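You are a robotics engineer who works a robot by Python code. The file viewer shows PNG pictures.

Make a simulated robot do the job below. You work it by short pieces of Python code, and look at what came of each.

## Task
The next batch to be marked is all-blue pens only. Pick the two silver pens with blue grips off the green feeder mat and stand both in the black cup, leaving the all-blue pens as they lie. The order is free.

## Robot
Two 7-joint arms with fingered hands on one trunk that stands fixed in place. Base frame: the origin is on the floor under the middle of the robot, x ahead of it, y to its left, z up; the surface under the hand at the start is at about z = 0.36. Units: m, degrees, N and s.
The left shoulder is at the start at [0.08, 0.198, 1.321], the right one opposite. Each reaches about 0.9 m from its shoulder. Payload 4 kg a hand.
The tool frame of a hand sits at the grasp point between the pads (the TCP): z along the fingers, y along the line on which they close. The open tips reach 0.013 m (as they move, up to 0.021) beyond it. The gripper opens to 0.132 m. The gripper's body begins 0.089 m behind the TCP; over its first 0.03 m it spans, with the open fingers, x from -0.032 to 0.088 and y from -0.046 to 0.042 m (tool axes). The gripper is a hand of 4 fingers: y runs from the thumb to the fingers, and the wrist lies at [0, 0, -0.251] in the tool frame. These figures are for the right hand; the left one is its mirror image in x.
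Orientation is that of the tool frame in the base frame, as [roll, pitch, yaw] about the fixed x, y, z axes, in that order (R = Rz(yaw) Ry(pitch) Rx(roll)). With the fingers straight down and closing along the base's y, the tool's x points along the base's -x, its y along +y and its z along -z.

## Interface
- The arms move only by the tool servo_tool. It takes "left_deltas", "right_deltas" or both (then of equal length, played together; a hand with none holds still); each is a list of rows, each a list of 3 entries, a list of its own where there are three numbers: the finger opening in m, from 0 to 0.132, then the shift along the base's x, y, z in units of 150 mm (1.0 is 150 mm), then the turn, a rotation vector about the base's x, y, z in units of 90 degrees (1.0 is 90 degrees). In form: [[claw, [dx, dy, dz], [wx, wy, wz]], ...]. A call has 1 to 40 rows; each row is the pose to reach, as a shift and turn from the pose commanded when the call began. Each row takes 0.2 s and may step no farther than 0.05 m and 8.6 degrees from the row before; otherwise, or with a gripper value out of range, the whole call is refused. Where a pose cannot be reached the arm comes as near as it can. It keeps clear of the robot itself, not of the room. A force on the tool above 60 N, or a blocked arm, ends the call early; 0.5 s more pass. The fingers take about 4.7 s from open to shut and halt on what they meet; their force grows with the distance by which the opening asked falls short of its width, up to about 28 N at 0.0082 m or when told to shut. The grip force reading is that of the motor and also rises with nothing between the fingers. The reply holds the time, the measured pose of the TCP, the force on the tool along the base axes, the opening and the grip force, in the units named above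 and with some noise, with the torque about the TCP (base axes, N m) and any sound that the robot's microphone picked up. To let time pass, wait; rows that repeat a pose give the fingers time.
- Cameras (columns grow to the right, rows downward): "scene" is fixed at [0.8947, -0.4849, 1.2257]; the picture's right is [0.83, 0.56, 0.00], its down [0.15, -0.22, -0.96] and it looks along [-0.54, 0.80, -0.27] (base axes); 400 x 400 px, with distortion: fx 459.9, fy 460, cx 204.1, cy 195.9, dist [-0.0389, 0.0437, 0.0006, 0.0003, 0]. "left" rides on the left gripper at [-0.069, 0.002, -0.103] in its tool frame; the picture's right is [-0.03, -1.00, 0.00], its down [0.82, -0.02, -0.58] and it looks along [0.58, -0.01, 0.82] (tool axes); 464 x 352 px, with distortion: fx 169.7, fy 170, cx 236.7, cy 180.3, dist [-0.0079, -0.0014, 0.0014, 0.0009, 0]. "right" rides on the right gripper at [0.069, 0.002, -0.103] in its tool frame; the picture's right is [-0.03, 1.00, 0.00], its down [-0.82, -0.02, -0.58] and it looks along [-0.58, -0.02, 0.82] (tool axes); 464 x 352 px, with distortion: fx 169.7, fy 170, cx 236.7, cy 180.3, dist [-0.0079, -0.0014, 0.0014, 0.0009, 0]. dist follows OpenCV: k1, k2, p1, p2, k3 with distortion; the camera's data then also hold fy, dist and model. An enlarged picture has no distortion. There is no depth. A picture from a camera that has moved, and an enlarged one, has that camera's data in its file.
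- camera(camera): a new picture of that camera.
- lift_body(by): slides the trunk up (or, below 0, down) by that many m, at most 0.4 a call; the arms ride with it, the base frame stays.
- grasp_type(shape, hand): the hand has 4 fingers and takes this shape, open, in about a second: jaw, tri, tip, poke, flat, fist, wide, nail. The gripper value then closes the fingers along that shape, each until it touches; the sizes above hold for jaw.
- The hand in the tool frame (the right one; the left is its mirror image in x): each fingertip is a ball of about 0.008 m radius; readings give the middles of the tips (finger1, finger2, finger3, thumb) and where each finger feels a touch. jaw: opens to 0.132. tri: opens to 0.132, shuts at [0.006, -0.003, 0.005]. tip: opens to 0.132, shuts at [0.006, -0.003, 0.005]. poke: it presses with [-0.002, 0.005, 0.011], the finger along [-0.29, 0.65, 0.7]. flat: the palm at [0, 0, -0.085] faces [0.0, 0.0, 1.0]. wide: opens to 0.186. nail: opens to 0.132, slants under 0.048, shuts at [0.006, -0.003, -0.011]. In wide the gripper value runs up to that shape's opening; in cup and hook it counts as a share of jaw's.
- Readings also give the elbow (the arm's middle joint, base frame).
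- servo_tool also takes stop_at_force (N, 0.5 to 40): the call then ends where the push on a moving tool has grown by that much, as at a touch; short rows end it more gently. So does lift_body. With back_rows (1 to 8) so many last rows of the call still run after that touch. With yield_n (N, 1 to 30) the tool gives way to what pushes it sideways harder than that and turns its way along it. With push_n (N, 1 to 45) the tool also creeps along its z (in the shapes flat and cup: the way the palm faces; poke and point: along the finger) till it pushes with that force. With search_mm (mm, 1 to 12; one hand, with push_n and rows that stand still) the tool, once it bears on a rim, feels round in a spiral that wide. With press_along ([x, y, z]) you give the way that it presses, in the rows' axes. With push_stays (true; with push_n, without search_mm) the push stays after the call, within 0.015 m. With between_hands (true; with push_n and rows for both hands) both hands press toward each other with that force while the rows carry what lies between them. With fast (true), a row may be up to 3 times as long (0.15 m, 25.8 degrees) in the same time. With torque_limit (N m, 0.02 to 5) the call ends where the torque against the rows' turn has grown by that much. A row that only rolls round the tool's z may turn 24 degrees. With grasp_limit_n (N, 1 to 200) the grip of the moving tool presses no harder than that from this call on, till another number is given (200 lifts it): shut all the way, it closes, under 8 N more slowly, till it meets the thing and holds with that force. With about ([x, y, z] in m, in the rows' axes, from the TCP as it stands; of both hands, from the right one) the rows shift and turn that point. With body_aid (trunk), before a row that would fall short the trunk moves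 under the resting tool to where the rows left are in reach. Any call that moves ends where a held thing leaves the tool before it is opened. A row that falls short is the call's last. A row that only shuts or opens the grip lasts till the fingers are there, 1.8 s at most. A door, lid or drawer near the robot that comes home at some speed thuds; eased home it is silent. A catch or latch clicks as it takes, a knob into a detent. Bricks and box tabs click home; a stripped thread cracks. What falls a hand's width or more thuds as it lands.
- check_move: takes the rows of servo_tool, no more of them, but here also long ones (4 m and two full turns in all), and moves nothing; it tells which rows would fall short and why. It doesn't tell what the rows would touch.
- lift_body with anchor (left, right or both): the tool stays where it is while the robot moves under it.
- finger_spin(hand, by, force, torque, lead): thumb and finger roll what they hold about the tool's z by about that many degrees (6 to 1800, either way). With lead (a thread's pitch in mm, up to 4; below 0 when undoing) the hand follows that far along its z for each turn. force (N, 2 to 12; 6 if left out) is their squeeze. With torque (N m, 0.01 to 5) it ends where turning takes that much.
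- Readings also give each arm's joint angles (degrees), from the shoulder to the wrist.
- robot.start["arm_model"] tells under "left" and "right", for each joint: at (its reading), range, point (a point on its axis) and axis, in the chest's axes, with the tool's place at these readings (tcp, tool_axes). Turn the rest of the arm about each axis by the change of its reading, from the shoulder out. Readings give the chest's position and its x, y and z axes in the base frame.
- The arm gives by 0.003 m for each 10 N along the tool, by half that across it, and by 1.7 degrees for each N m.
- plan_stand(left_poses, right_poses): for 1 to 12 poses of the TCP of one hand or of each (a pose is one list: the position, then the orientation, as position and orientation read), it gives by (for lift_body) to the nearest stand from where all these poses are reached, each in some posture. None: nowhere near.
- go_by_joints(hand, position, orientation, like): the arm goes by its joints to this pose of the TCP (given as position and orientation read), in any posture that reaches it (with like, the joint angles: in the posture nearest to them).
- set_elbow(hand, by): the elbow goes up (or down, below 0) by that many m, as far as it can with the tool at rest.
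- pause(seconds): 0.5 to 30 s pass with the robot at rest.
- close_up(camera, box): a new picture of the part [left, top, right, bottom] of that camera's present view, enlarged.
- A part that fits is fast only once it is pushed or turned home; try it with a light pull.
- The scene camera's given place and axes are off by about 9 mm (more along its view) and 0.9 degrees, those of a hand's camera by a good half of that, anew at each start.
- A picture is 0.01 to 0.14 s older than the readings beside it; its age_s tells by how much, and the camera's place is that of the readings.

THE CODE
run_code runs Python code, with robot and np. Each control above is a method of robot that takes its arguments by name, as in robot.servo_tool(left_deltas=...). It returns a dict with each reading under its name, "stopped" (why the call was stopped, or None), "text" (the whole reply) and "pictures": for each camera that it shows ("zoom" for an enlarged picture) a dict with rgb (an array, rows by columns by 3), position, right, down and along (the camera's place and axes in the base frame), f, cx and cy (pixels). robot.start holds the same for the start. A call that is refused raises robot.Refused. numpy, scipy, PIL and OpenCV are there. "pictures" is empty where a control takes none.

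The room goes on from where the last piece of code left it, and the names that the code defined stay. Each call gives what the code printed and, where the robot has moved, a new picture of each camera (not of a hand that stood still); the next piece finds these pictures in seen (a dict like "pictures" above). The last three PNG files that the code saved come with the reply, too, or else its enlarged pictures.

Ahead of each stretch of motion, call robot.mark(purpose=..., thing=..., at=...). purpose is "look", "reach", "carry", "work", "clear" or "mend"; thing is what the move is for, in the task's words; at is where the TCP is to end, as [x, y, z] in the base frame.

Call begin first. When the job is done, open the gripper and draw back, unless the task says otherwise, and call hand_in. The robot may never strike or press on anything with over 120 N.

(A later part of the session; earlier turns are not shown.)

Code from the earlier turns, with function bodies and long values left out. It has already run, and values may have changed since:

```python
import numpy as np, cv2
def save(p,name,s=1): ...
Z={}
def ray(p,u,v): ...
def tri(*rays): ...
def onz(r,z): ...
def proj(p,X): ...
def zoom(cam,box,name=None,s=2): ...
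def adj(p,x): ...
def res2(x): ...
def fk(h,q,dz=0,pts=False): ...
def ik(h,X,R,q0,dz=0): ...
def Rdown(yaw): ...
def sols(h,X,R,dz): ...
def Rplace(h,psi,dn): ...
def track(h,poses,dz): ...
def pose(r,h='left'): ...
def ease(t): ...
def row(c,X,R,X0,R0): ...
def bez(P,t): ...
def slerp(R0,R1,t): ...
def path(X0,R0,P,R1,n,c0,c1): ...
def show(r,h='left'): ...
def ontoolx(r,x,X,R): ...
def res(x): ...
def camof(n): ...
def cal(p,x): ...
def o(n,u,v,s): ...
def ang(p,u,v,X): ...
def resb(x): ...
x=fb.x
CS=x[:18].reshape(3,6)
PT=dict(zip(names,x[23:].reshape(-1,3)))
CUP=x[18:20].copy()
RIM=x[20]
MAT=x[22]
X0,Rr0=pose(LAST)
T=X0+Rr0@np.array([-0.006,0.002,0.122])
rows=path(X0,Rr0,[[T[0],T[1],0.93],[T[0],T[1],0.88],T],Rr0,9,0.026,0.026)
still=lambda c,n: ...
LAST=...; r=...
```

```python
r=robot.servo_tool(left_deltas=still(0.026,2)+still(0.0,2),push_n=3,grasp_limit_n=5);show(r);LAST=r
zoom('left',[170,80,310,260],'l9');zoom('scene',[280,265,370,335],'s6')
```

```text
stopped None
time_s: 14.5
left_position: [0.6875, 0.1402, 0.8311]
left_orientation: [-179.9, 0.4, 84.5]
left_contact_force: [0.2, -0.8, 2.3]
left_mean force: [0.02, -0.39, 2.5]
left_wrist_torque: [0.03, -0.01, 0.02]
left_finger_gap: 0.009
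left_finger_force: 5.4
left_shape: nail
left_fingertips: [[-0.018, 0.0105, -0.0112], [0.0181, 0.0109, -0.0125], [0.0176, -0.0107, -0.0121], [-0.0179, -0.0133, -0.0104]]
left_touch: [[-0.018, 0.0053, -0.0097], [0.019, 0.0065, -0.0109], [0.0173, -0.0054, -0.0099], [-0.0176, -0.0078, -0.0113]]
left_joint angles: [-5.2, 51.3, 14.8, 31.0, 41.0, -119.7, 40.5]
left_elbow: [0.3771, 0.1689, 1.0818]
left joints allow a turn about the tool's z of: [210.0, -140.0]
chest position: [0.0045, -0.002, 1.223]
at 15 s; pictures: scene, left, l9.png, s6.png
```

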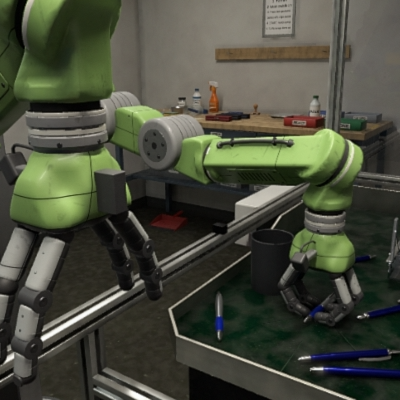

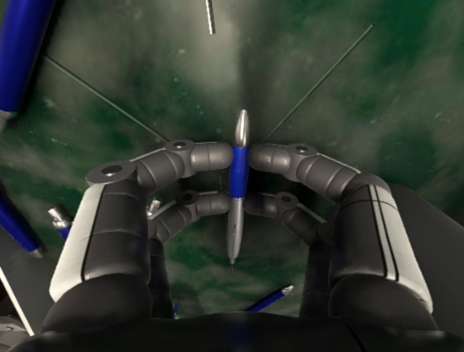

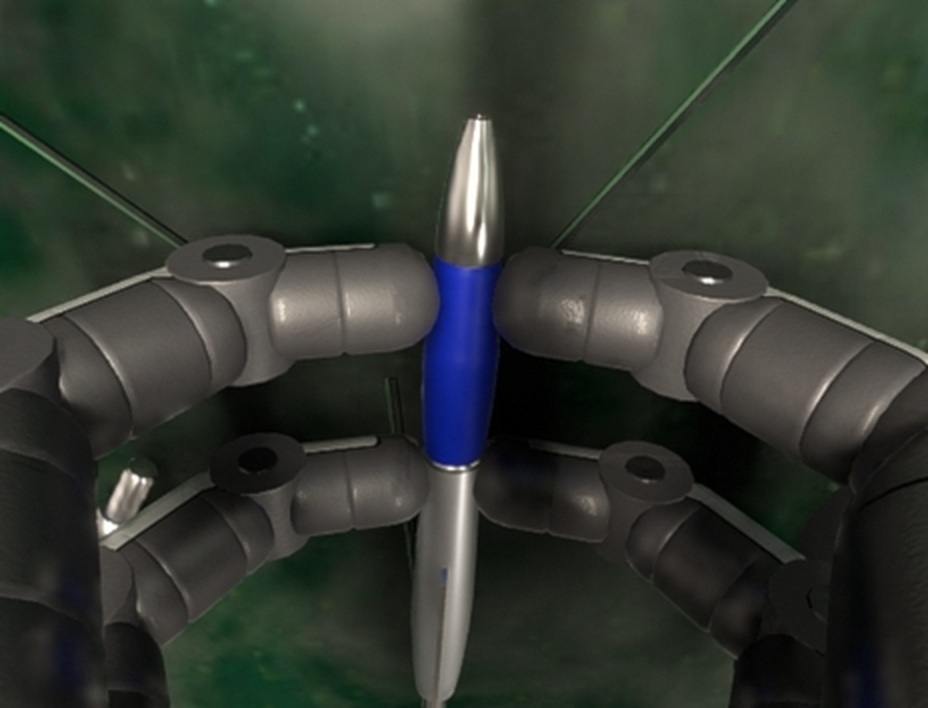

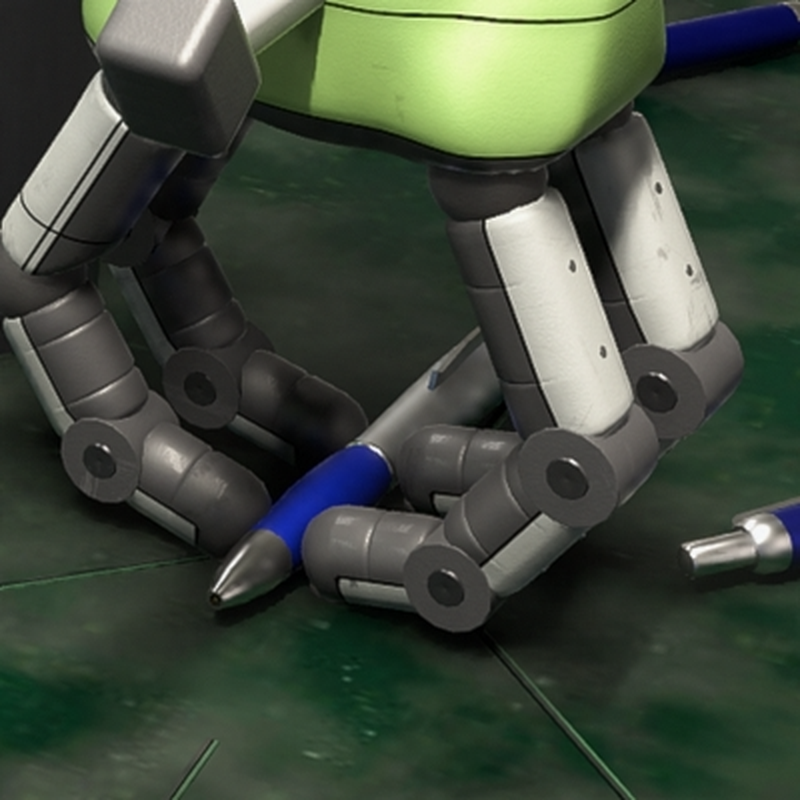

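```python
def handpts(g=0.01):
    P=[];h=g/2+0.008
    for sx in(-.018,.018):
        for s in(-1,1):
            J=np.array([[sx,s*h,-.011],[sx,s*(h+.021),-.019],[sx,s*(0.0576+(h-.021)*.7),-.049],[sx,s*.03,-.09]])
            for a,b in zip(J[:-1],J[1:]):
                for t in(0,.33,.66):P.append([*(a+(b-a)*t),0.0105])
    P+=[[0,y,-.115,.04] for y in(-.015,.015)]+[[-.075,0,-.11,.022]]+[[0,0,z,.05] for z in(-.17,-.21,-.25)]
    return np.array(P)
def penpts(a=-.043,b=.101): return np.array([[t,0,-.0095,.006] for t in np.linspace(a+.004,b-.004,15)])
def dcup(W):
    rr=np.linalg.norm(W[:,:2]-CUP,axis=1);dr=np.maximum(np.abs(rr-0.0365)-0.002,0);dz=np.maximum(W[:,2]-RIM,0);return np.hypot(dr,dz)
def dbox(W,lo,hi): return np.linalg.norm(np.maximum(np.maximum(np.array(lo)-W,W-np.array(hi)),0),axis=1)
def dseg(W,a,b):
    a,b=np.array(a),np.array(b);t=np.clip((W-a)@(b-a)/((b-a)@(b-a)),0,1);return np.linalg.norm(W-a-t[:,None]*(b-a),axis=1)
EXTRA=[]
def clear(poses,pen=None,q0=None):
    q=np.array(LAST['left_joint angles'])
    for i,(c,X,R) in enumerate(poses):
        Hh=handpts(max(c,.009));Pp=Hh if pen is None else np.r_[Hh,pen]
        W=X+Pp[:,:3]@R.T;rad=Pp[:,3]
        q,e=ik('left',X,R,q,-0.0985);A=fk('left',q,-0.0985,True)[2]
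        arm=np.array([a+(b-a)*t for a,b in zip(A[2:5],A[3:6]) for t in np.linspace(0,1,8)])
        wall=np.minimum.reduce([dseg(W,PT['c1'],PT['c2']),dseg(W,PT['c1'],[.504,.3,.86]),dseg(W,PT['c2'],[.85,-.057,.86]),dbox(W,[.5,.28,.8],[.508,.8,.905])])
        print(i,np.round(X,3),'cup %.3f mat %.3f chute %.3f wall %.3f rail %.3f'%((dcup(W)-rad).min(),(W[:,2]-rad-MAT).min(),(dbox(W,[.75,.275,.8],[.9,.6,.97])-rad).min(),(wall-rad).min(),(dbox(arm,[.34,-1,0],[.47,1,.905])-.05).min()),
              ['%.3f'%(dseg(W,a,b)-rad-.006).min() for a,b in EXTRA],np.round(q[4:]),round(e,1))
def torows(poses,X0,R0): return [row(c,X,R,X0,R0) for c,X,R in poses]
def carry(X0,R0,G1,R1,n=18):
    X1=G1+R1[:,2]*0.0095
    po=[(0.0,X0+[0,0,0.008*i],R0) for i in(1,2,3)];A=po[-1][1]
    for i in range(1,n+1):
        t=i/n;s=0.3*(1-(1-t)**2)+0.7*ease(t)
        po.append((0.0,bez([A,A+[0,0,.11],[A[0]*.6+X1[0]*.4,A[1]*.6+X1[1]*.4,X1[2]+.01],X1],s),slerp(R0,R1,ease(np.clip((t-.12)/.88,0,1)))))
    return po
X0,Rr0=pose(LAST)
PSI=-65;dpsi=np.array([np.cos(np.radians(PSI)),np.sin(np.radians(PSI))])
RP=Rplace('left',PSI,17)
G1=np.r_[CUP+dpsi*0.026,1.043]
po=carry(X0,Rr0,G1,RP);clear(po,penpts());rows=torows(po,X0,Rr0)
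print(robot.check_move(left_deltas=rows)['text'])
```

```text
0 [0.688 0.14  0.839] cup 0.015 mat 0.004 chute 0.059 wall 0.123 rail 0.112 [] [  41. -119.   40.] 0.0
1 [0.688 0.14  0.847] cup 0.015 mat 0.012 chute 0.059 wall 0.125 rail 0.116 [] [  42. -121.   41.] 0.0
2 [0.688 0.14  0.855] cup 0.015 mat 0.020 chute 0.059 wall 0.127 rail 0.120 [] [  43. -123.   42.] 0.0
3 [0.687 0.14  0.868] cup 0.015 mat 0.033 chute 0.060 wall 0.132 rail 0.128 [] [  44. -125.   44.] 0.0
4 [0.687 0.14  0.883] cup 0.015 mat 0.048 chute 0.060 wall 0.138 rail 0.137 [] [  46. -128.   45.] 0.0
5 [0.685 0.141 0.901] cup 0.020 mat 0.066 chute 0.061 wall 0.146 rail 0.147 [] [  49. -131.   48.] 0.0
6 [0.683 0.141 0.92 ] cup 0.026 mat 0.083 chute 0.064 wall 0.154 rail 0.157 [] [  53. -135.   50.] 0.0
7 [0.68  0.142 0.939] cup 0.032 mat 0.096 chute 0.068 wall 0.161 rail 0.165 [] [  59. -137.   53.] 0.0
8 [0.675 0.143 0.958] cup 0.041 mat 0.108 chute 0.074 wall 0.167 rail 0.167 [] [  65. -139.   57.] 0.0
9 [0.669 0.144 0.976] cup 0.051 mat 0.117 chute 0.082 wall 0.168 rail 0.167 [] [  72. -141.   59.] 0.0
10 [0.662 0.146 0.993] cup 0.056 mat 0.123 chute 0.092 wall 0.161 rail 0.166 [] [  79. -141.   62.] 0.0
11 [0.655 0.148 1.007] cup 0.051 mat 0.127 chute 0.103 wall 0.153 rail 0.163 [] [  85. -140.   64.] 0.0
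12 [0.646 0.15  1.019] cup 0.044 mat 0.128 chute 0.115 wall 0.145 rail 0.159 [] [  91. -138.   65.] 0.0
13 [0.637 0.151 1.028] cup 0.038 mat 0.127 chute 0.121 wall 0.137 rail 0.151 [] [  96. -136.   66.] 0.0
14 [0.628 0.153 1.034] cup 0.032 mat 0.125 chute 0.126 wall 0.130 rail 0.139 [] [ 101. -132.   66.] 0.0
15 [0.62  0.155 1.038] cup 0.028 mat 0.122 chute 0.130 wall 0.124 rail 0.126 [] [ 104. -129.   65.] 0.0
16 [0.612 0.157 1.04 ] cup 0.027 mat 0.118 chute 0.134 wall 0.120 rail 0.113 [] [ 107. -125.   64.] 0.0
17 [0.605 0.159 1.041] cup 0.028 mat 0.115 chute 0.137 wall 0.117 rail 0.101 [] [ 110. -122.   63.] 0.0
18 [0.6   0.16  1.041] cup 0.030 mat 0.112 chute 0.140 wall 0.115 rail 0.091 [] [ 111. -119.   62.] 0.0
19 [0.597 0.161 1.04 ] cup 0.032 mat 0.110 chute 0.142 wall 0.113 rail 0.085 [] [ 112. -118.   61.] 0.0
20 [0.596 0.161 1.04 ] cup 0.032 mat 0.109 chute 0.142 wall 0.112 rail 0.083 [] [ 113. -117.   61.] 0.0
every row is in reach
left fingertips at the last pose, as now bent (base frame): [[0.602, 0.17, 1.06], [0.598, 0.181, 1.026], [0.578, 0.172, 1.026], [0.581, 0.16, 1.06]]
at 15 s; pictures: scene
```

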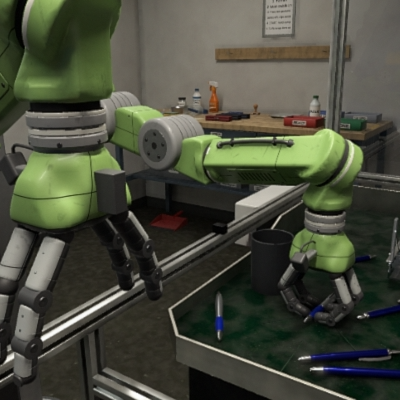

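```python
robot.mark(purpose='carry',thing='silver pen with blue grip (far one) to the black cup',at=[0.589,0.176,0.96])
r=robot.servo_tool(left_deltas=rows);show(r);LAST=r
zoom('left',[130,90,350,330],'l9');zoom('scene',[190,120,380,310],'s6')
```

```text
stopped None
time_s: 19.7
left_position: [0.5959, 0.1599, 1.0401]
left_orientation: [179.7, 72.5, 114.9]
left_contact_force: [0.0, -0.1, -0.4]
left_wrist_torque: [0.0, -0.01, -0.01]
left_finger_gap: 0.0089
left_finger_force: 5.1
left_shape: nail
left_fingertips: [[-0.018, 0.0105, -0.0112], [0.0181, 0.0109, -0.0125], [0.0176, -0.0107, -0.0121], [-0.0178, -0.0129, -0.0121]]
left_touch: [[-0.0182, 0.0039, -0.0107], [0.0184, 0.0051, -0.0108], [0.0179, -0.0052, -0.0106], [-0.018, -0.0066, -0.0108]]
left_joint angles: [23.7, -6.0, 74.5, 44.2, 112.5, -117.0, 61.0]
left_elbow: [0.2223, 0.2583, 1.0329]
left joints allow a turn about the tool's z of: [250.0, -120.0]
chest position: [0.0036, 0.0007, 1.2277]
at 20 s; pictures: scene, left, l9.png, s6.png
```

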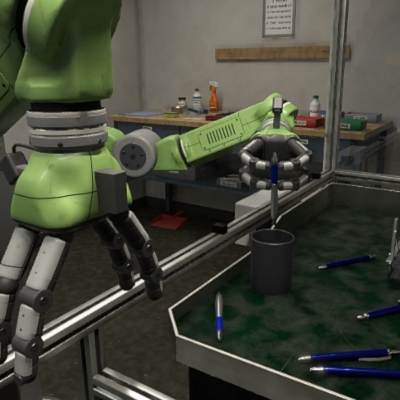

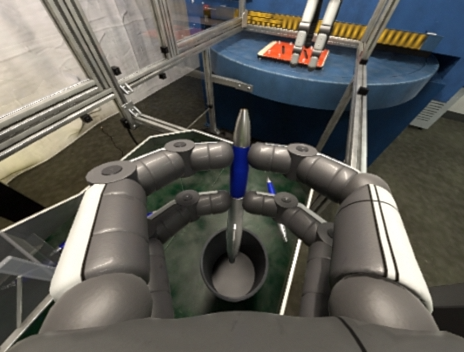

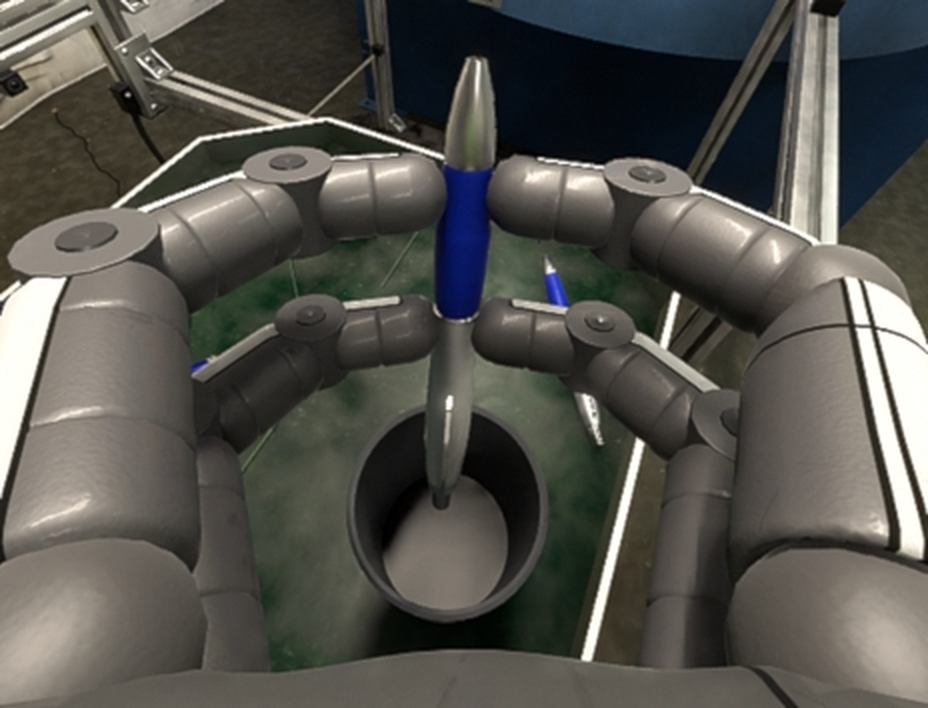

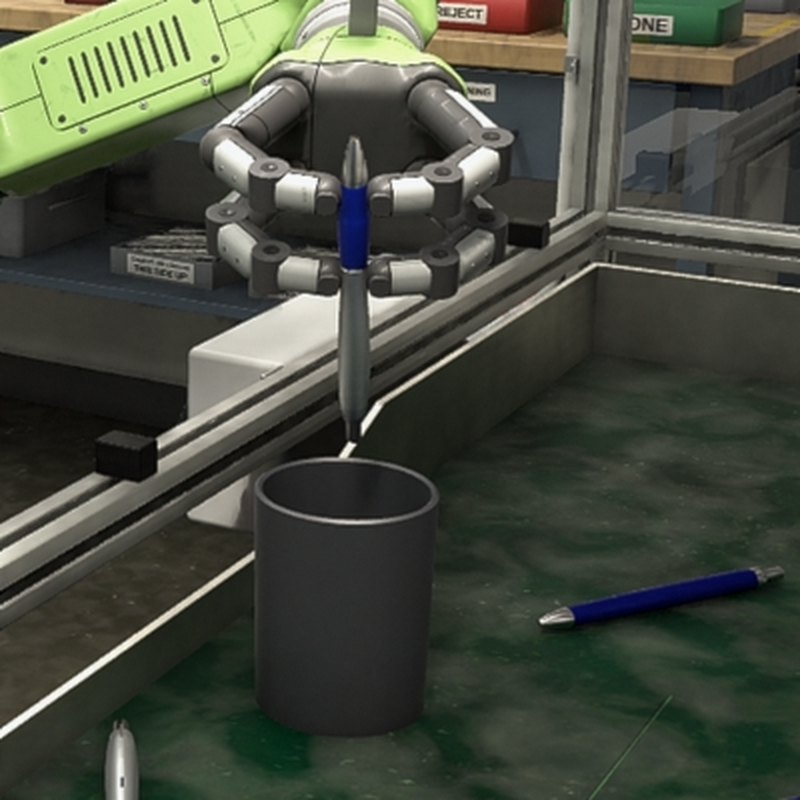

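```python
X0,Rr0=pose(LAST)
lc=cal(Z['l9'],CS[0]);scc=cal(Z['s6'],CS[2])
E,e=tri(ray(lc,220,252),ray(scc,176.5,220));print('end',E,e,Rr0.T@(E-X0))
rp=np.array([onz(ray(lc,u/2,v/2),RIM) for u,v in((347,520),(549,520),(450,622),(395,418),(500,417))]);print(np.linalg.norm(rp[:,:2]-CUP,axis=1))
T=X0+Rr0[:,1]*0.006-np.r_[dpsi,0]*0.003;T[2]=0.958
po=[(0.0,X0+(T-X0)*ease(i/7),Rr0) for i in range(1,8)];clear(po,penpts())
assert np.linalg.norm(E[:2]-CUP)<0.012 and np.abs(np.linalg.norm(rp[:,:2]-CUP,axis=1)-.0383).max()<0.005
r=robot.servo_tool(left_deltas=torows(po,X0,Rr0));show(r);LAST=r
zoom('left',[130,90,350,330],'l9');zoom('scene',[215,180,335,300],'s6')
```

```text
end [0.5799 0.2014 0.9482] [0.0006, 0.0006] [ 0.101   0.0031 -0.0147]
[0.0389 0.0381 0.0403 0.0364 0.0359]
0 [0.596 0.16  1.036] cup 0.030 mat 0.105 chute 0.140 wall 0.109 rail 0.079 [] [ 112. -117.   61.] 0.0
1 [0.597 0.161 1.024] cup 0.026 mat 0.093 chute 0.135 wall 0.101 rail 0.073 [] [ 112. -116.   59.] 0.0
2 [0.598 0.162 1.008] cup 0.024 mat 0.077 chute 0.129 wall 0.091 rail 0.065 [] [ 111. -115.   57.] 0.0
3 [0.598 0.163 0.99 ] cup 0.021 mat 0.059 chute 0.125 wall 0.082 rail 0.056 [] [ 111. -115.   54.] 0.0
4 [0.599 0.164 0.974] cup 0.017 mat 0.043 chute 0.122 wall 0.071 rail 0.047 [] [ 110. -114.   51.] 0.0
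5 [0.6   0.165 0.963] cup 0.011 mat 0.032 chute 0.122 wall 0.060 rail 0.042 [] [ 110. -113.   50.] 0.0
6 [0.6   0.165 0.958] cup 0.006 mat 0.027 chute 0.121 wall 0.056 rail 0.039 [] [ 110. -113.   49.] 0.0
stopped None
time_s: 21.5
left_position: [0.5995, 0.1662, 0.9578]
left_orientation: [179.5, 72.7, 114.8]
left_contact_force: [-0.2, -0.5, 0.2]
left_wrist_torque: [0.02, -0.02, 0.01]
left_finger_gap: 0.0089
left_finger_force: 5.1
left_shape: nail
left_fingertips: [[-0.018, 0.0105, -0.0112], [0.0181, 0.0109, -0.0125], [0.0176, -0.0107, -0.0121], [-0.0178, -0.0129, -0.0121]]
left_touch: [[-0.0181, 0.0042, -0.0109], [0.0197, 0.0058, -0.0114], [0.0179, -0.0048, -0.0112], [-0.018, -0.0067, -0.0115]]
left_joint angles: [24.1, -5.2, 65.1, 41.8, 109.8, -112.9, 48.3]
left_elbow: [0.2155, 0.2572, 1.01]
left joints allow a turn about the tool's z of: [230.0, -140.0]
chest position: [0.0035, 0.0008, 1.2277]
at 22 s; pictures: scene, left, l9.png, s6.png
```

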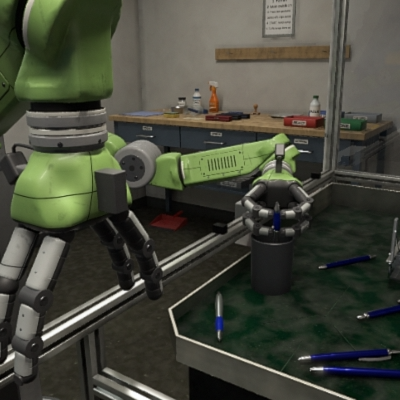

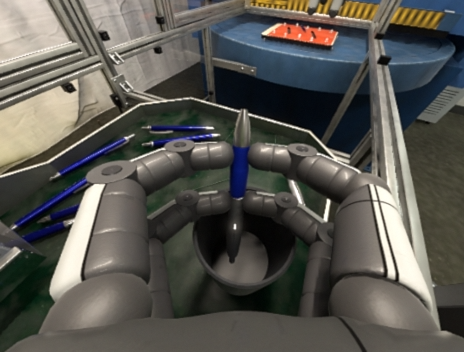

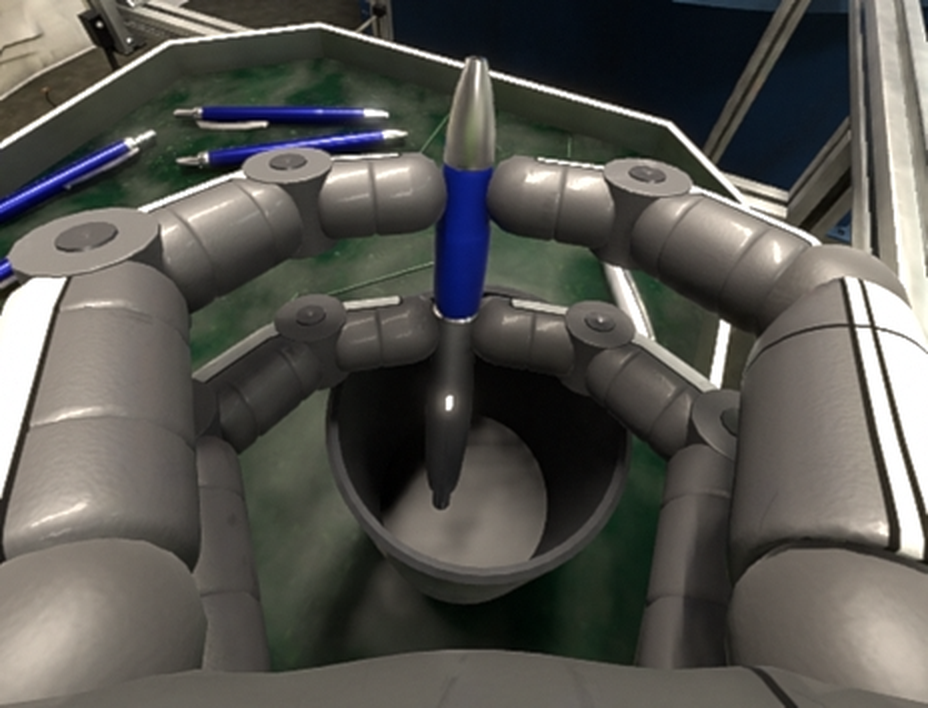

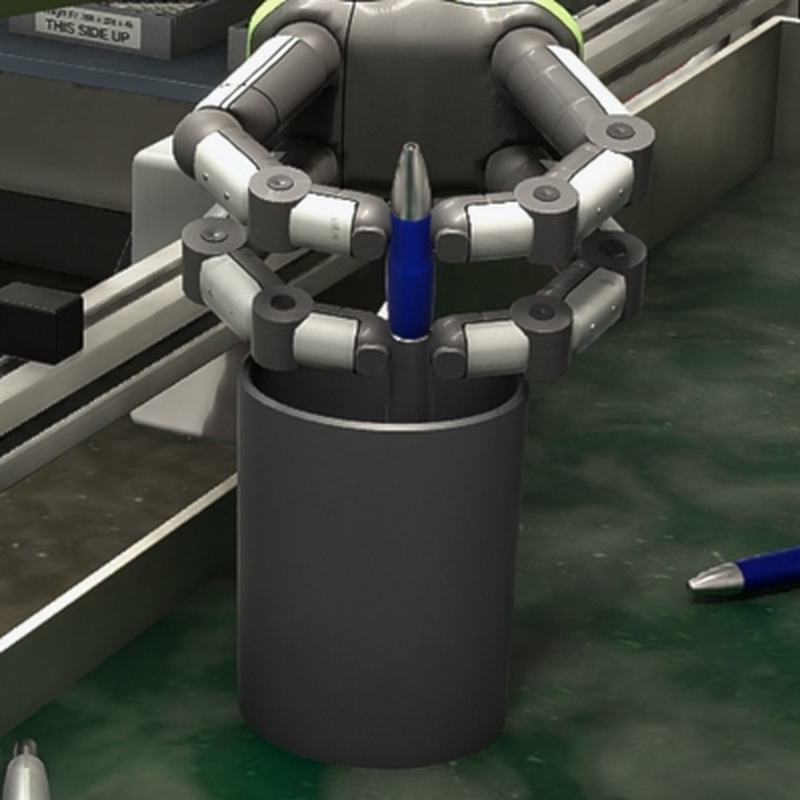

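```python
robot.mark(purpose='clear',thing='silver pen with blue grip (far one), in the black cup',at=[float(v) for v in LAST['left_position']])
r=robot.servo_tool(left_deltas=still(0.026,1));show(r);LAST=r
zoom('left',[130,90,350,330],'l9');zoom('scene',[215,180,335,300],'s6')
```

```text
stopped None
time_s: 23.2
left_position: [0.5994, 0.1661, 0.9579]
left_orientation: [179.6, 72.6, 114.8]
left_contact_force: [0.5, -0.1, -0.6]
left_mean force: [-0.07, 0.28, 0.07]
left_wrist_torque: [0.02, 0.0, 0.0]
left_finger_gap: 0.0256
left_finger_force: 0.0
left_shape: nail
left_fingertips: [[-0.0178, 0.02, -0.0109], [0.0179, 0.021, -0.0108], [0.0185, -0.0198, -0.011], [-0.0183, -0.0211, -0.0107]]
left_joint angles: [24.1, -5.2, 65.2, 41.9, 109.7, -112.9, 48.3]
left_elbow: [0.2155, 0.2572, 1.01]
left joints allow a turn about the tool's z of: [230.0, -140.0]
chest position: [0.0035, 0.0008, 1.2277]
at 23 s; pictures: scene, left, l9.png, s6.png
```

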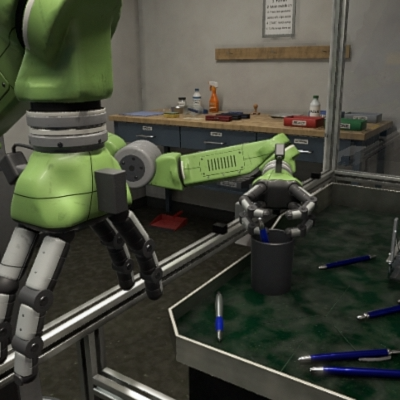

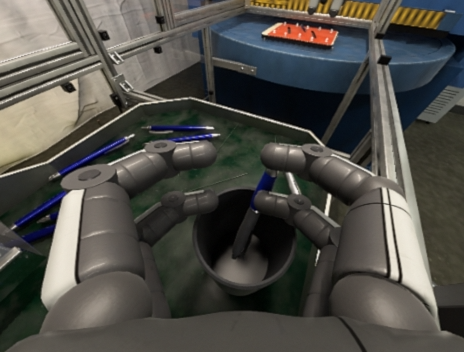

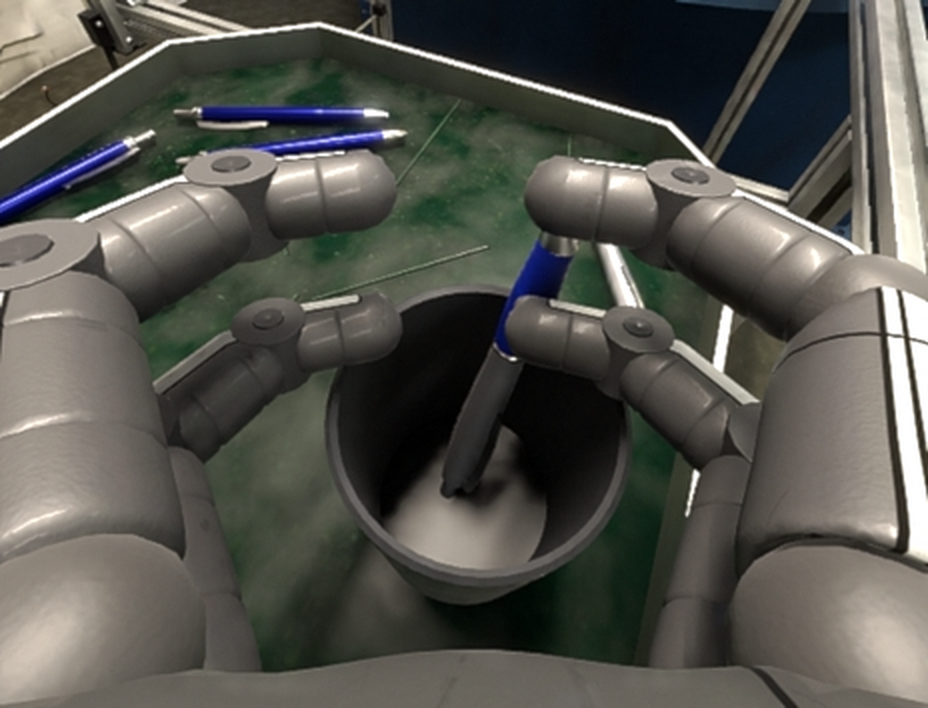

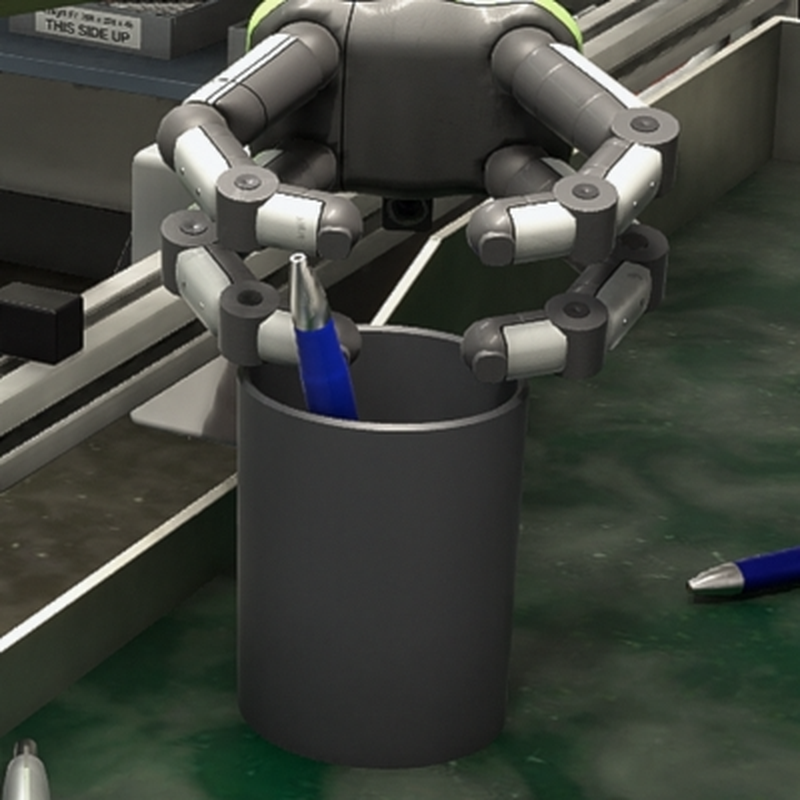

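```python
X0,Rr0=pose(LAST)
lc=cal(Z['l9'],CS[0]);scc=cal(Z['s6'],CS[2])
bot=onz(ray(lc,223.5,246),0.839);g0,e=tri(ray(lc,558/2,243/2),ray(scc,314/2,322/2))
u=(g0-bot)/np.linalg.norm(g0-bot);top=bot+u*0.144;print(bot,g0,e,top,np.linalg.norm(g0-bot),'tilt',np.degrees(np.arccos(u[2])))
EXTRA=[(bot,top)]
uA=PT['Aend']-PT['Atip'];uA[2]=0;uA/=np.linalg.norm(uA);yawA=np.degrees(np.arctan2(uA[1],uA[0]))
gA=PT['Atip']+uA*0.043;print(gA,yawA)
HA=np.r_[gA[:2],0.858];RA=Rdown(yawA)
n=24
po=[(0.026,bez([X0,X0+np.r_[-dpsi*0.025,0.09],[0.59,0.13,1.09],np.r_[gA[:2],1.0],np.r_[gA[:2],0.92],HA],0.35*i/n+0.65*ease(i/n)),slerp(Rr0,RA,ease(np.clip((i/n-.12)/.75,0,1)))) for i in range(1,n+1)]
clear(po+[(0.026,np.r_[gA[:2],0.832],RA)]);rows=torows(po,X0,Rr0)
print(robot.check_move(left_deltas=rows)['text'])
```

```text
[0.5867 0.1952 0.839 ] [0.5781 0.1557 0.9553] [0.0006, 0.0006] [0.5766 0.1491 0.975 ] 0.12311227903956322 tilt 19.157120099300432
[0.5747 0.0256 0.8408] 121.89094233826322
0 [0.598 0.168 0.966] cup 0.013 mat 0.106 chute 0.116 wall 0.062 rail 0.043 ['0.000'] [ 110. -114.   50.] 0.0
1 [0.597 0.169 0.976] cup 0.023 mat 0.116 chute 0.117 wall 0.071 rail 0.049 ['0.005'] [ 111. -115.   52.] 0.0
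2 [0.596 0.17  0.987] cup 0.034 mat 0.128 chute 0.119 wall 0.081 rail 0.055 ['0.009'] [ 111. -116.   54.] 0.0
3 [0.595 0.169 1.   ] cup 0.047 mat 0.140 chute 0.122 wall 0.094 rail 0.062 ['0.013'] [ 111. -116.   56.] 0.0
4 [0.593 0.167 1.011] cup 0.059 mat 0.152 chute 0.128 wall 0.110 rail 0.073 ['0.018'] [ 110. -118.   60.] 0.0
5 [0.592 0.161 1.022] cup 0.070 mat 0.164 chute 0.135 wall 0.126 rail 0.085 ['0.024'] [ 108. -119.   63.] 0.0
6 [0.591 0.154 1.03 ] cup 0.079 mat 0.173 chute 0.143 wall 0.143 rail 0.097 ['0.030'] [ 105. -121.   68.] 0.0
7 [0.589 0.144 1.035] cup 0.085 mat 0.179 chute 0.152 wall 0.159 rail 0.110 ['0.036'] [ 102. -123.   73.] 0.0
8 [0.588 0.131 1.036] cup 0.088 mat 0.182 chute 0.161 wall 0.167 rail 0.121 ['0.040'] [  97. -126.   77.] 0.0
9 [0.586 0.117 1.033] cup 0.088 mat 0.182 chute 0.170 wall 0.166 rail 0.129 ['0.039'] [  93. -128.   82.] 0.0
10 [0.584 0.103 1.027] cup 0.087 mat 0.177 chute 0.179 wall 0.162 rail 0.136 ['0.037'] [  88. -131.   86.] 0.0
11 [0.582 0.088 1.017] cup 0.084 mat 0.170 chute 0.188 wall 0.154 rail 0.140 ['0.037'] [  83. -134.   91.] 0.0
12 [0.581 0.074 1.005] cup 0.081 mat 0.159 chute 0.196 wall 0.143 rail 0.143 ['0.039'] [  78. -136.   94.] 0.0
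13 [0.579 0.062 0.989] cup 0.077 mat 0.146 chute 0.203 wall 0.131 rail 0.143 ['0.042'] [  73. -138.   97.] 0.0
14 [0.578 0.051 0.973] cup 0.075 mat 0.132 chute 0.210 wall 0.116 rail 0.143 ['0.046'] [  69. -140.  100.] 0.0
15 [0.577 0.042 0.955] cup 0.073 mat 0.116 chute 0.217 wall 0.102 rail 0.141 ['0.051'] [  65. -141.  102.] 0.0
16 [0.576 0.036 0.938] cup 0.074 mat 0.101 chute 0.223 wall 0.087 rail 0.138 ['0.056'] [  61. -141.  103.] 0.0
17 [0.575 0.031 0.922] cup 0.075 mat 0.085 chute 0.228 wall 0.073 rail 0.134 ['0.062'] [  58. -141.  104.] 0.0
18 [0.575 0.028 0.906] cup 0.076 mat 0.071 chute 0.231 wall 0.060 rail 0.129 ['0.067'] [  56. -140.  105.] 0.0
19 [0.575 0.027 0.893] cup 0.076 mat 0.058 chute 0.233 wall 0.048 rail 0.122 ['0.072'] [  54. -139.  104.] 0.0
20 [0.575 0.026 0.881] cup 0.076 mat 0.046 chute 0.234 wall 0.038 rail 0.114 ['0.072'] [  52. -138.  103.] 0.0
21 [0.575 0.026 0.871] cup 0.077 mat 0.037 chute 0.234 wall 0.030 rail 0.107 ['0.070'] [  51. -136.  102.] 0.0
22 [0.575 0.026 0.864] cup 0.077 mat 0.029 chute 0.234 wall 0.024 rail 0.102 ['0.070'] [  50. -135.  101.] 0.0
23 [0.575 0.026 0.858] cup 0.077 mat 0.023 chute 0.234 wall 0.020 rail 0.098 ['0.070'] [  50. -134.  101.] 0.0
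24 [0.575 0.026 0.832] cup 0.077 mat -0.003 chute 0.234 wall 0.010 rail 0.081 ['0.070'] [  47. -130.   98.] 0.0
every row is in reach
left fingertips at the last pose, as now bent (base frame): [[0.602, 0.022, 0.869], [0.583, 0.052, 0.869], [0.548, 0.031, 0.869], [0.566, 0.0, 0.869]]
at 23 s; pictures: scene
```

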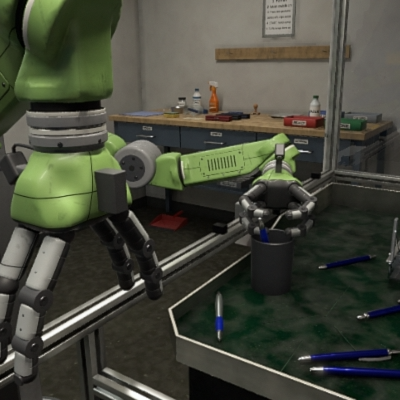

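```python
po=[(0.026,bez([X0,X0+np.r_[-dpsi*0.055,0.07],[0.59,0.135,1.105],np.r_[gA[:2],1.0],np.r_[gA[:2],0.92],HA],0.3*i/n+0.7*ease(i/n)),slerp(Rr0,RA,ease(np.clip((i/n-.12)/.75,0,1)))) for i in range(1,n+1)]
clear(po[:12]);rows=torows(po,X0,Rr0)
robot.mark(purpose='reach',thing='silver pen with blue grip (near one)',at=[float(gA[0]),float(gA[1]),0.832])
r=robot.servo_tool(left_deltas=rows);show(r);LAST=r
zoom('left',[160,60,320,260],'l9');zoom('scene',[160,190,330,360],'s6')
```

```text
0 [0.598 0.17  0.964] cup 0.011 mat 0.104 chute 0.116 wall 0.059 rail 0.043 ['0.002'] [ 110. -114.   50.] 0.0
1 [0.595 0.174 0.971] cup 0.019 mat 0.112 chute 0.118 wall 0.065 rail 0.047 ['0.008'] [ 111. -115.   51.] 0.0
2 [0.593 0.177 0.981] cup 0.029 mat 0.122 chute 0.119 wall 0.074 rail 0.052 ['0.015'] [ 112. -116.   53.] 0.0
3 [0.591 0.179 0.992] cup 0.040 mat 0.133 chute 0.123 wall 0.086 rail 0.060 ['0.020'] [ 112. -118.   56.] 0.0
4 [0.589 0.178 1.004] cup 0.052 mat 0.145 chute 0.128 wall 0.101 rail 0.070 ['0.024'] [ 111. -119.   59.] 0.0
5 [0.587 0.174 1.015] cup 0.064 mat 0.157 chute 0.134 wall 0.118 rail 0.082 ['0.029'] [ 110. -121.   63.] 0.0
6 [0.586 0.167 1.025] cup 0.074 mat 0.168 chute 0.142 wall 0.135 rail 0.095 ['0.033'] [ 107. -123.   68.] 0.0
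7 [0.584 0.156 1.031] cup 0.082 mat 0.176 chute 0.151 wall 0.153 rail 0.109 ['0.036'] [ 103. -125.   72.] 0.0
8 [0.583 0.143 1.034] cup 0.087 mat 0.181 chute 0.160 wall 0.164 rail 0.121 ['0.039'] [  99. -127.   77.] 0.0
9 [0.582 0.127 1.033] cup 0.088 mat 0.182 chute 0.169 wall 0.165 rail 0.130 ['0.038'] [  94. -130.   82.] 0.0
10 [0.581 0.111 1.028] cup 0.086 mat 0.178 chute 0.177 wall 0.162 rail 0.136 ['0.035'] [  89. -132.   87.] 0.0
11 [0.58  0.094 1.019] cup 0.083 mat 0.171 chute 0.186 wall 0.155 rail 0.141 ['0.035'] [  84. -135.   91.] 0.0
stopped None
time_s: 29.0
left_position: [0.574, 0.0268, 0.8578]
left_orientation: [179.9, 0.2, 121.6]
left_contact_force: [0.7, -1.0, 0.1]
left_wrist_torque: [-0.01, 0.02, 0.04]
left_finger_gap: 0.0257
left_finger_force: 0.1
left_shape: nail
left_fingertips: [[-0.0178, 0.02, -0.0109], [0.0179, 0.021, -0.0108], [0.0185, -0.0198, -0.011], [-0.0183, -0.0211, -0.0107]]
left_joint angles: [-19.1, 15.2, 63.1, 27.7, 49.5, -133.7, 100.2]
left_elbow: [0.2832, 0.1253, 1.0603]
left joints allow a turn about the tool's z of: [290.0, -80.0]
chest position: [0.0041, -0.0015, 1.2236]
at 29 s; pictures: scene, left, l9.png, s6.png
```

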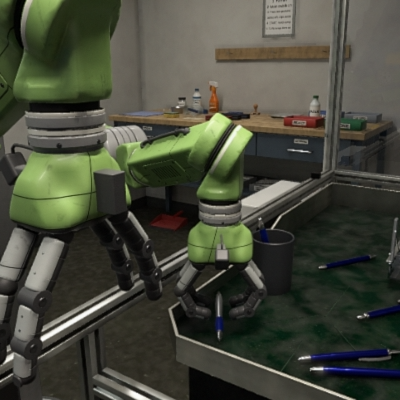

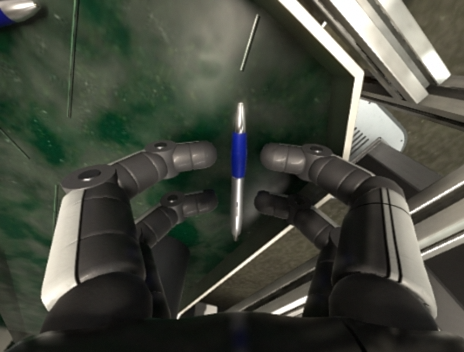

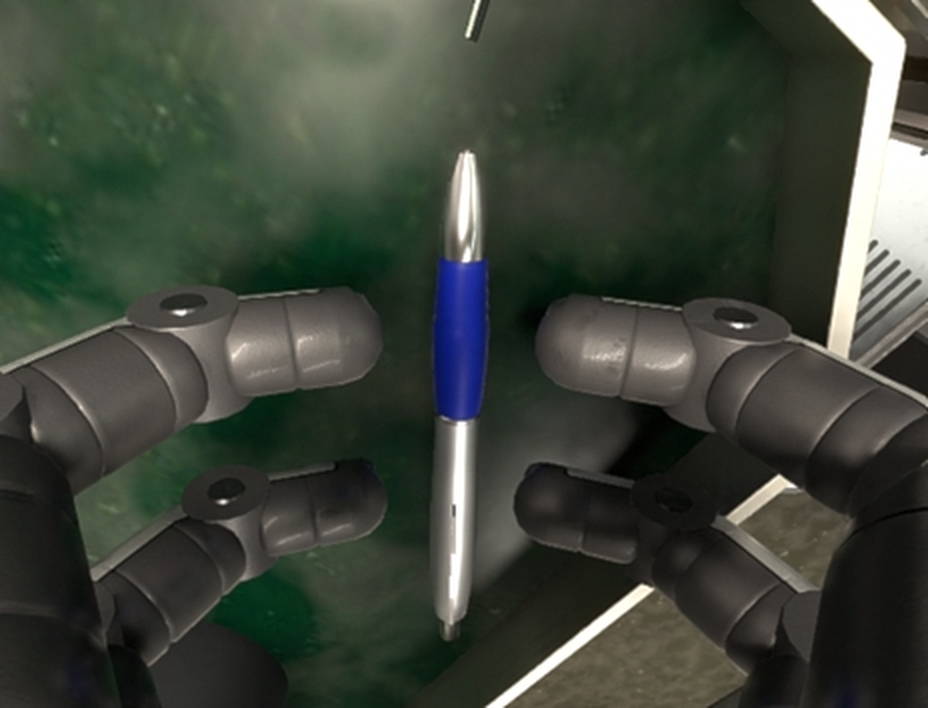

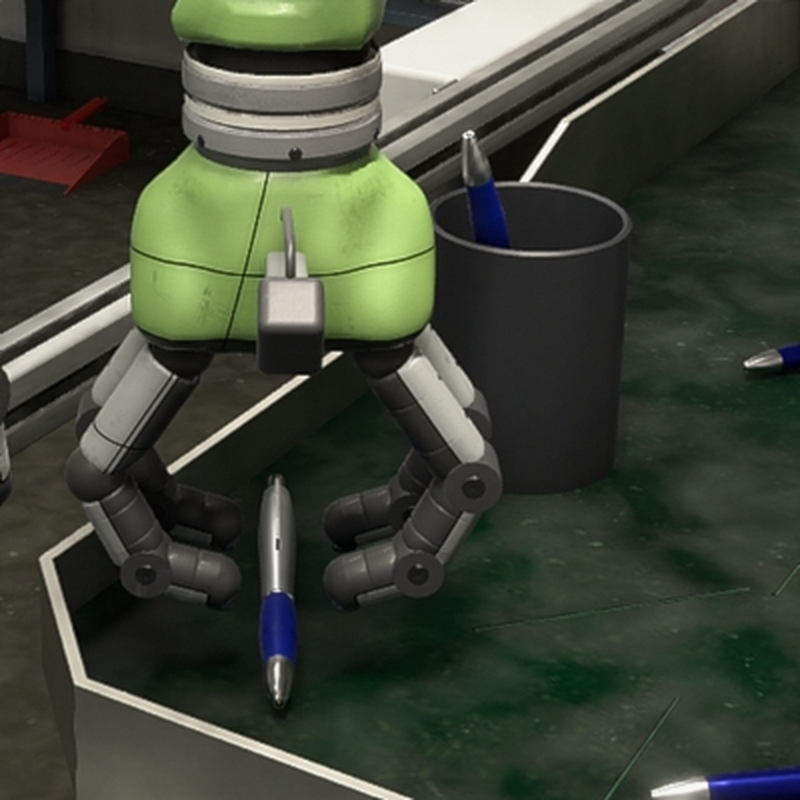

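```python
X0,Rr0=pose(LAST);lc=cal(Z['l9'],CS[0]);scc=cal(Z['s6'],CS[2])
a=Rr0.T@(onz(ray(lc,466/2,152/2),.8408)-X0);b=Rr0.T@(onz(ray(lc,450/2,638/2),.8408)-X0);print(a,b,proj(scc,top)*2)
off=np.array([a[0]+0.043,a[1]*.7+b[1]*.3,0]);assert np.abs(off).max()<0.004
T=X0+Rr0@off;T[2]=0.8338
r=robot.servo_tool(left_deltas=path(X0,Rr0,[T],Rr0,4,0.026,0.026));show(r);LAST=r
r=robot.servo_tool(left_deltas=still(0.026,4),push_n=3);show(r);LAST=r
if 'left_touch' in r:
    r=robot.servo_tool(left_deltas=still(0.0,2),push_n=3,grasp_limit_n=5);show(r);LAST=r
zoom('left',[170,80,310,280],'l9');zoom('scene',[170,270,270,350],'s6')
```

```text
[-0.0417  0.0017  0.0171] [0.1041 0.0001 0.0166] [[467.079  131.5598]]
stopped None
time_s: 30.1
left_position: [0.5765, 0.0283, 0.8333]
left_orientation: [179.9, 0.2, 121.6]
left_contact_force: [-0.7, 0.3, 0.3]
left_wrist_torque: [0.01, 0.01, -0.03]
left_finger_gap: 0.0257
left_finger_force: 0.0
left_shape: nail
left_fingertips: [[-0.0178, 0.02, -0.0109], [0.0179, 0.021, -0.0108], [0.0185, -0.0198, -0.011], [-0.0183, -0.0211, -0.0107]]
left_joint angles: [-19.0, 14.9, 59.6, 29.0, 46.8, -129.6, 97.3]
left_elbow: [0.2837, 0.1288, 1.0504]
left joints allow a turn about the tool's z of: [290.0, -80.0]
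chest position: [0.0041, -0.0015, 1.2236]
stopped None
time_s: 31.4
left_position: [0.575, 0.0268, 0.832]
left_orientation: [179.8, 0.3, 121.5]
left_contact_force: [1.4, -0.2, 3.7]
left_mean force: [0.69, -0.12, 1.67]
left_wrist_torque: [0.05, 0.02, 0.0]
left_finger_gap: 0.0258
left_finger_force: 0.1
left_shape: nail
left_fingertips: [[-0.0178, 0.02, -0.0109], [0.0179, 0.021, -0.0108], [0.0185, -0.0198, -0.011], [-0.0183, -0.0211, -0.0107]]
left_touch: [[-0.0145, 0.0169, -0.0031], [0.0201, 0.0168, -0.0032], [0.0198, -0.0168, -0.0032], -]
left_joint angles: [-19.0, 14.8, 59.4, 29.2, 46.5, -129.2, 97.0]
left_elbow: [0.2833, 0.1319, 1.05]
left joints allow a turn about the tool's z of: [290.0, -80.0]
chest position: [0.0038, -0.0016, 1.2237]
stopped None
time_s: 33.0
left_position: [0.5754, 0.0272, 0.8317]
left_orientation: [179.9, 0.3, 121.7]
left_contact_force: [0.9, 0.1, 1.9]
left_mean force: [-0.06, 0.05, 2.66]
left_wrist_torque: [-0.02, 0.0, -0.01]
left_finger_gap: 0.0093
left_finger_force: 4.8
left_shape: nail
left_fingertips: [[-0.0183, 0.0099, -0.0121], [0.0178, 0.0112, -0.012], [0.0174, -0.0114, -0.0122], [-0.0178, -0.0126, -0.0124]]
left_touch: [[-0.0184, 0.0052, -0.0097], [0.0188, 0.0045, -0.0112], [0.0185, -0.0069, -0.0102], [-0.0182, -0.0077, -0.0098]]
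left_joint angles: [-19.0, 14.7, 59.4, 29.3, 46.5, -129.1, 97.0]
left_elbow: [0.2855, 0.1288, 1.0482]
left joints allow a turn about the tool's z of: [290.0, -80.0]
chest position: [0.0038, -0.0016, 1.2236]
at 33 s; pictures: scene, left, l9.png, s6.png
```

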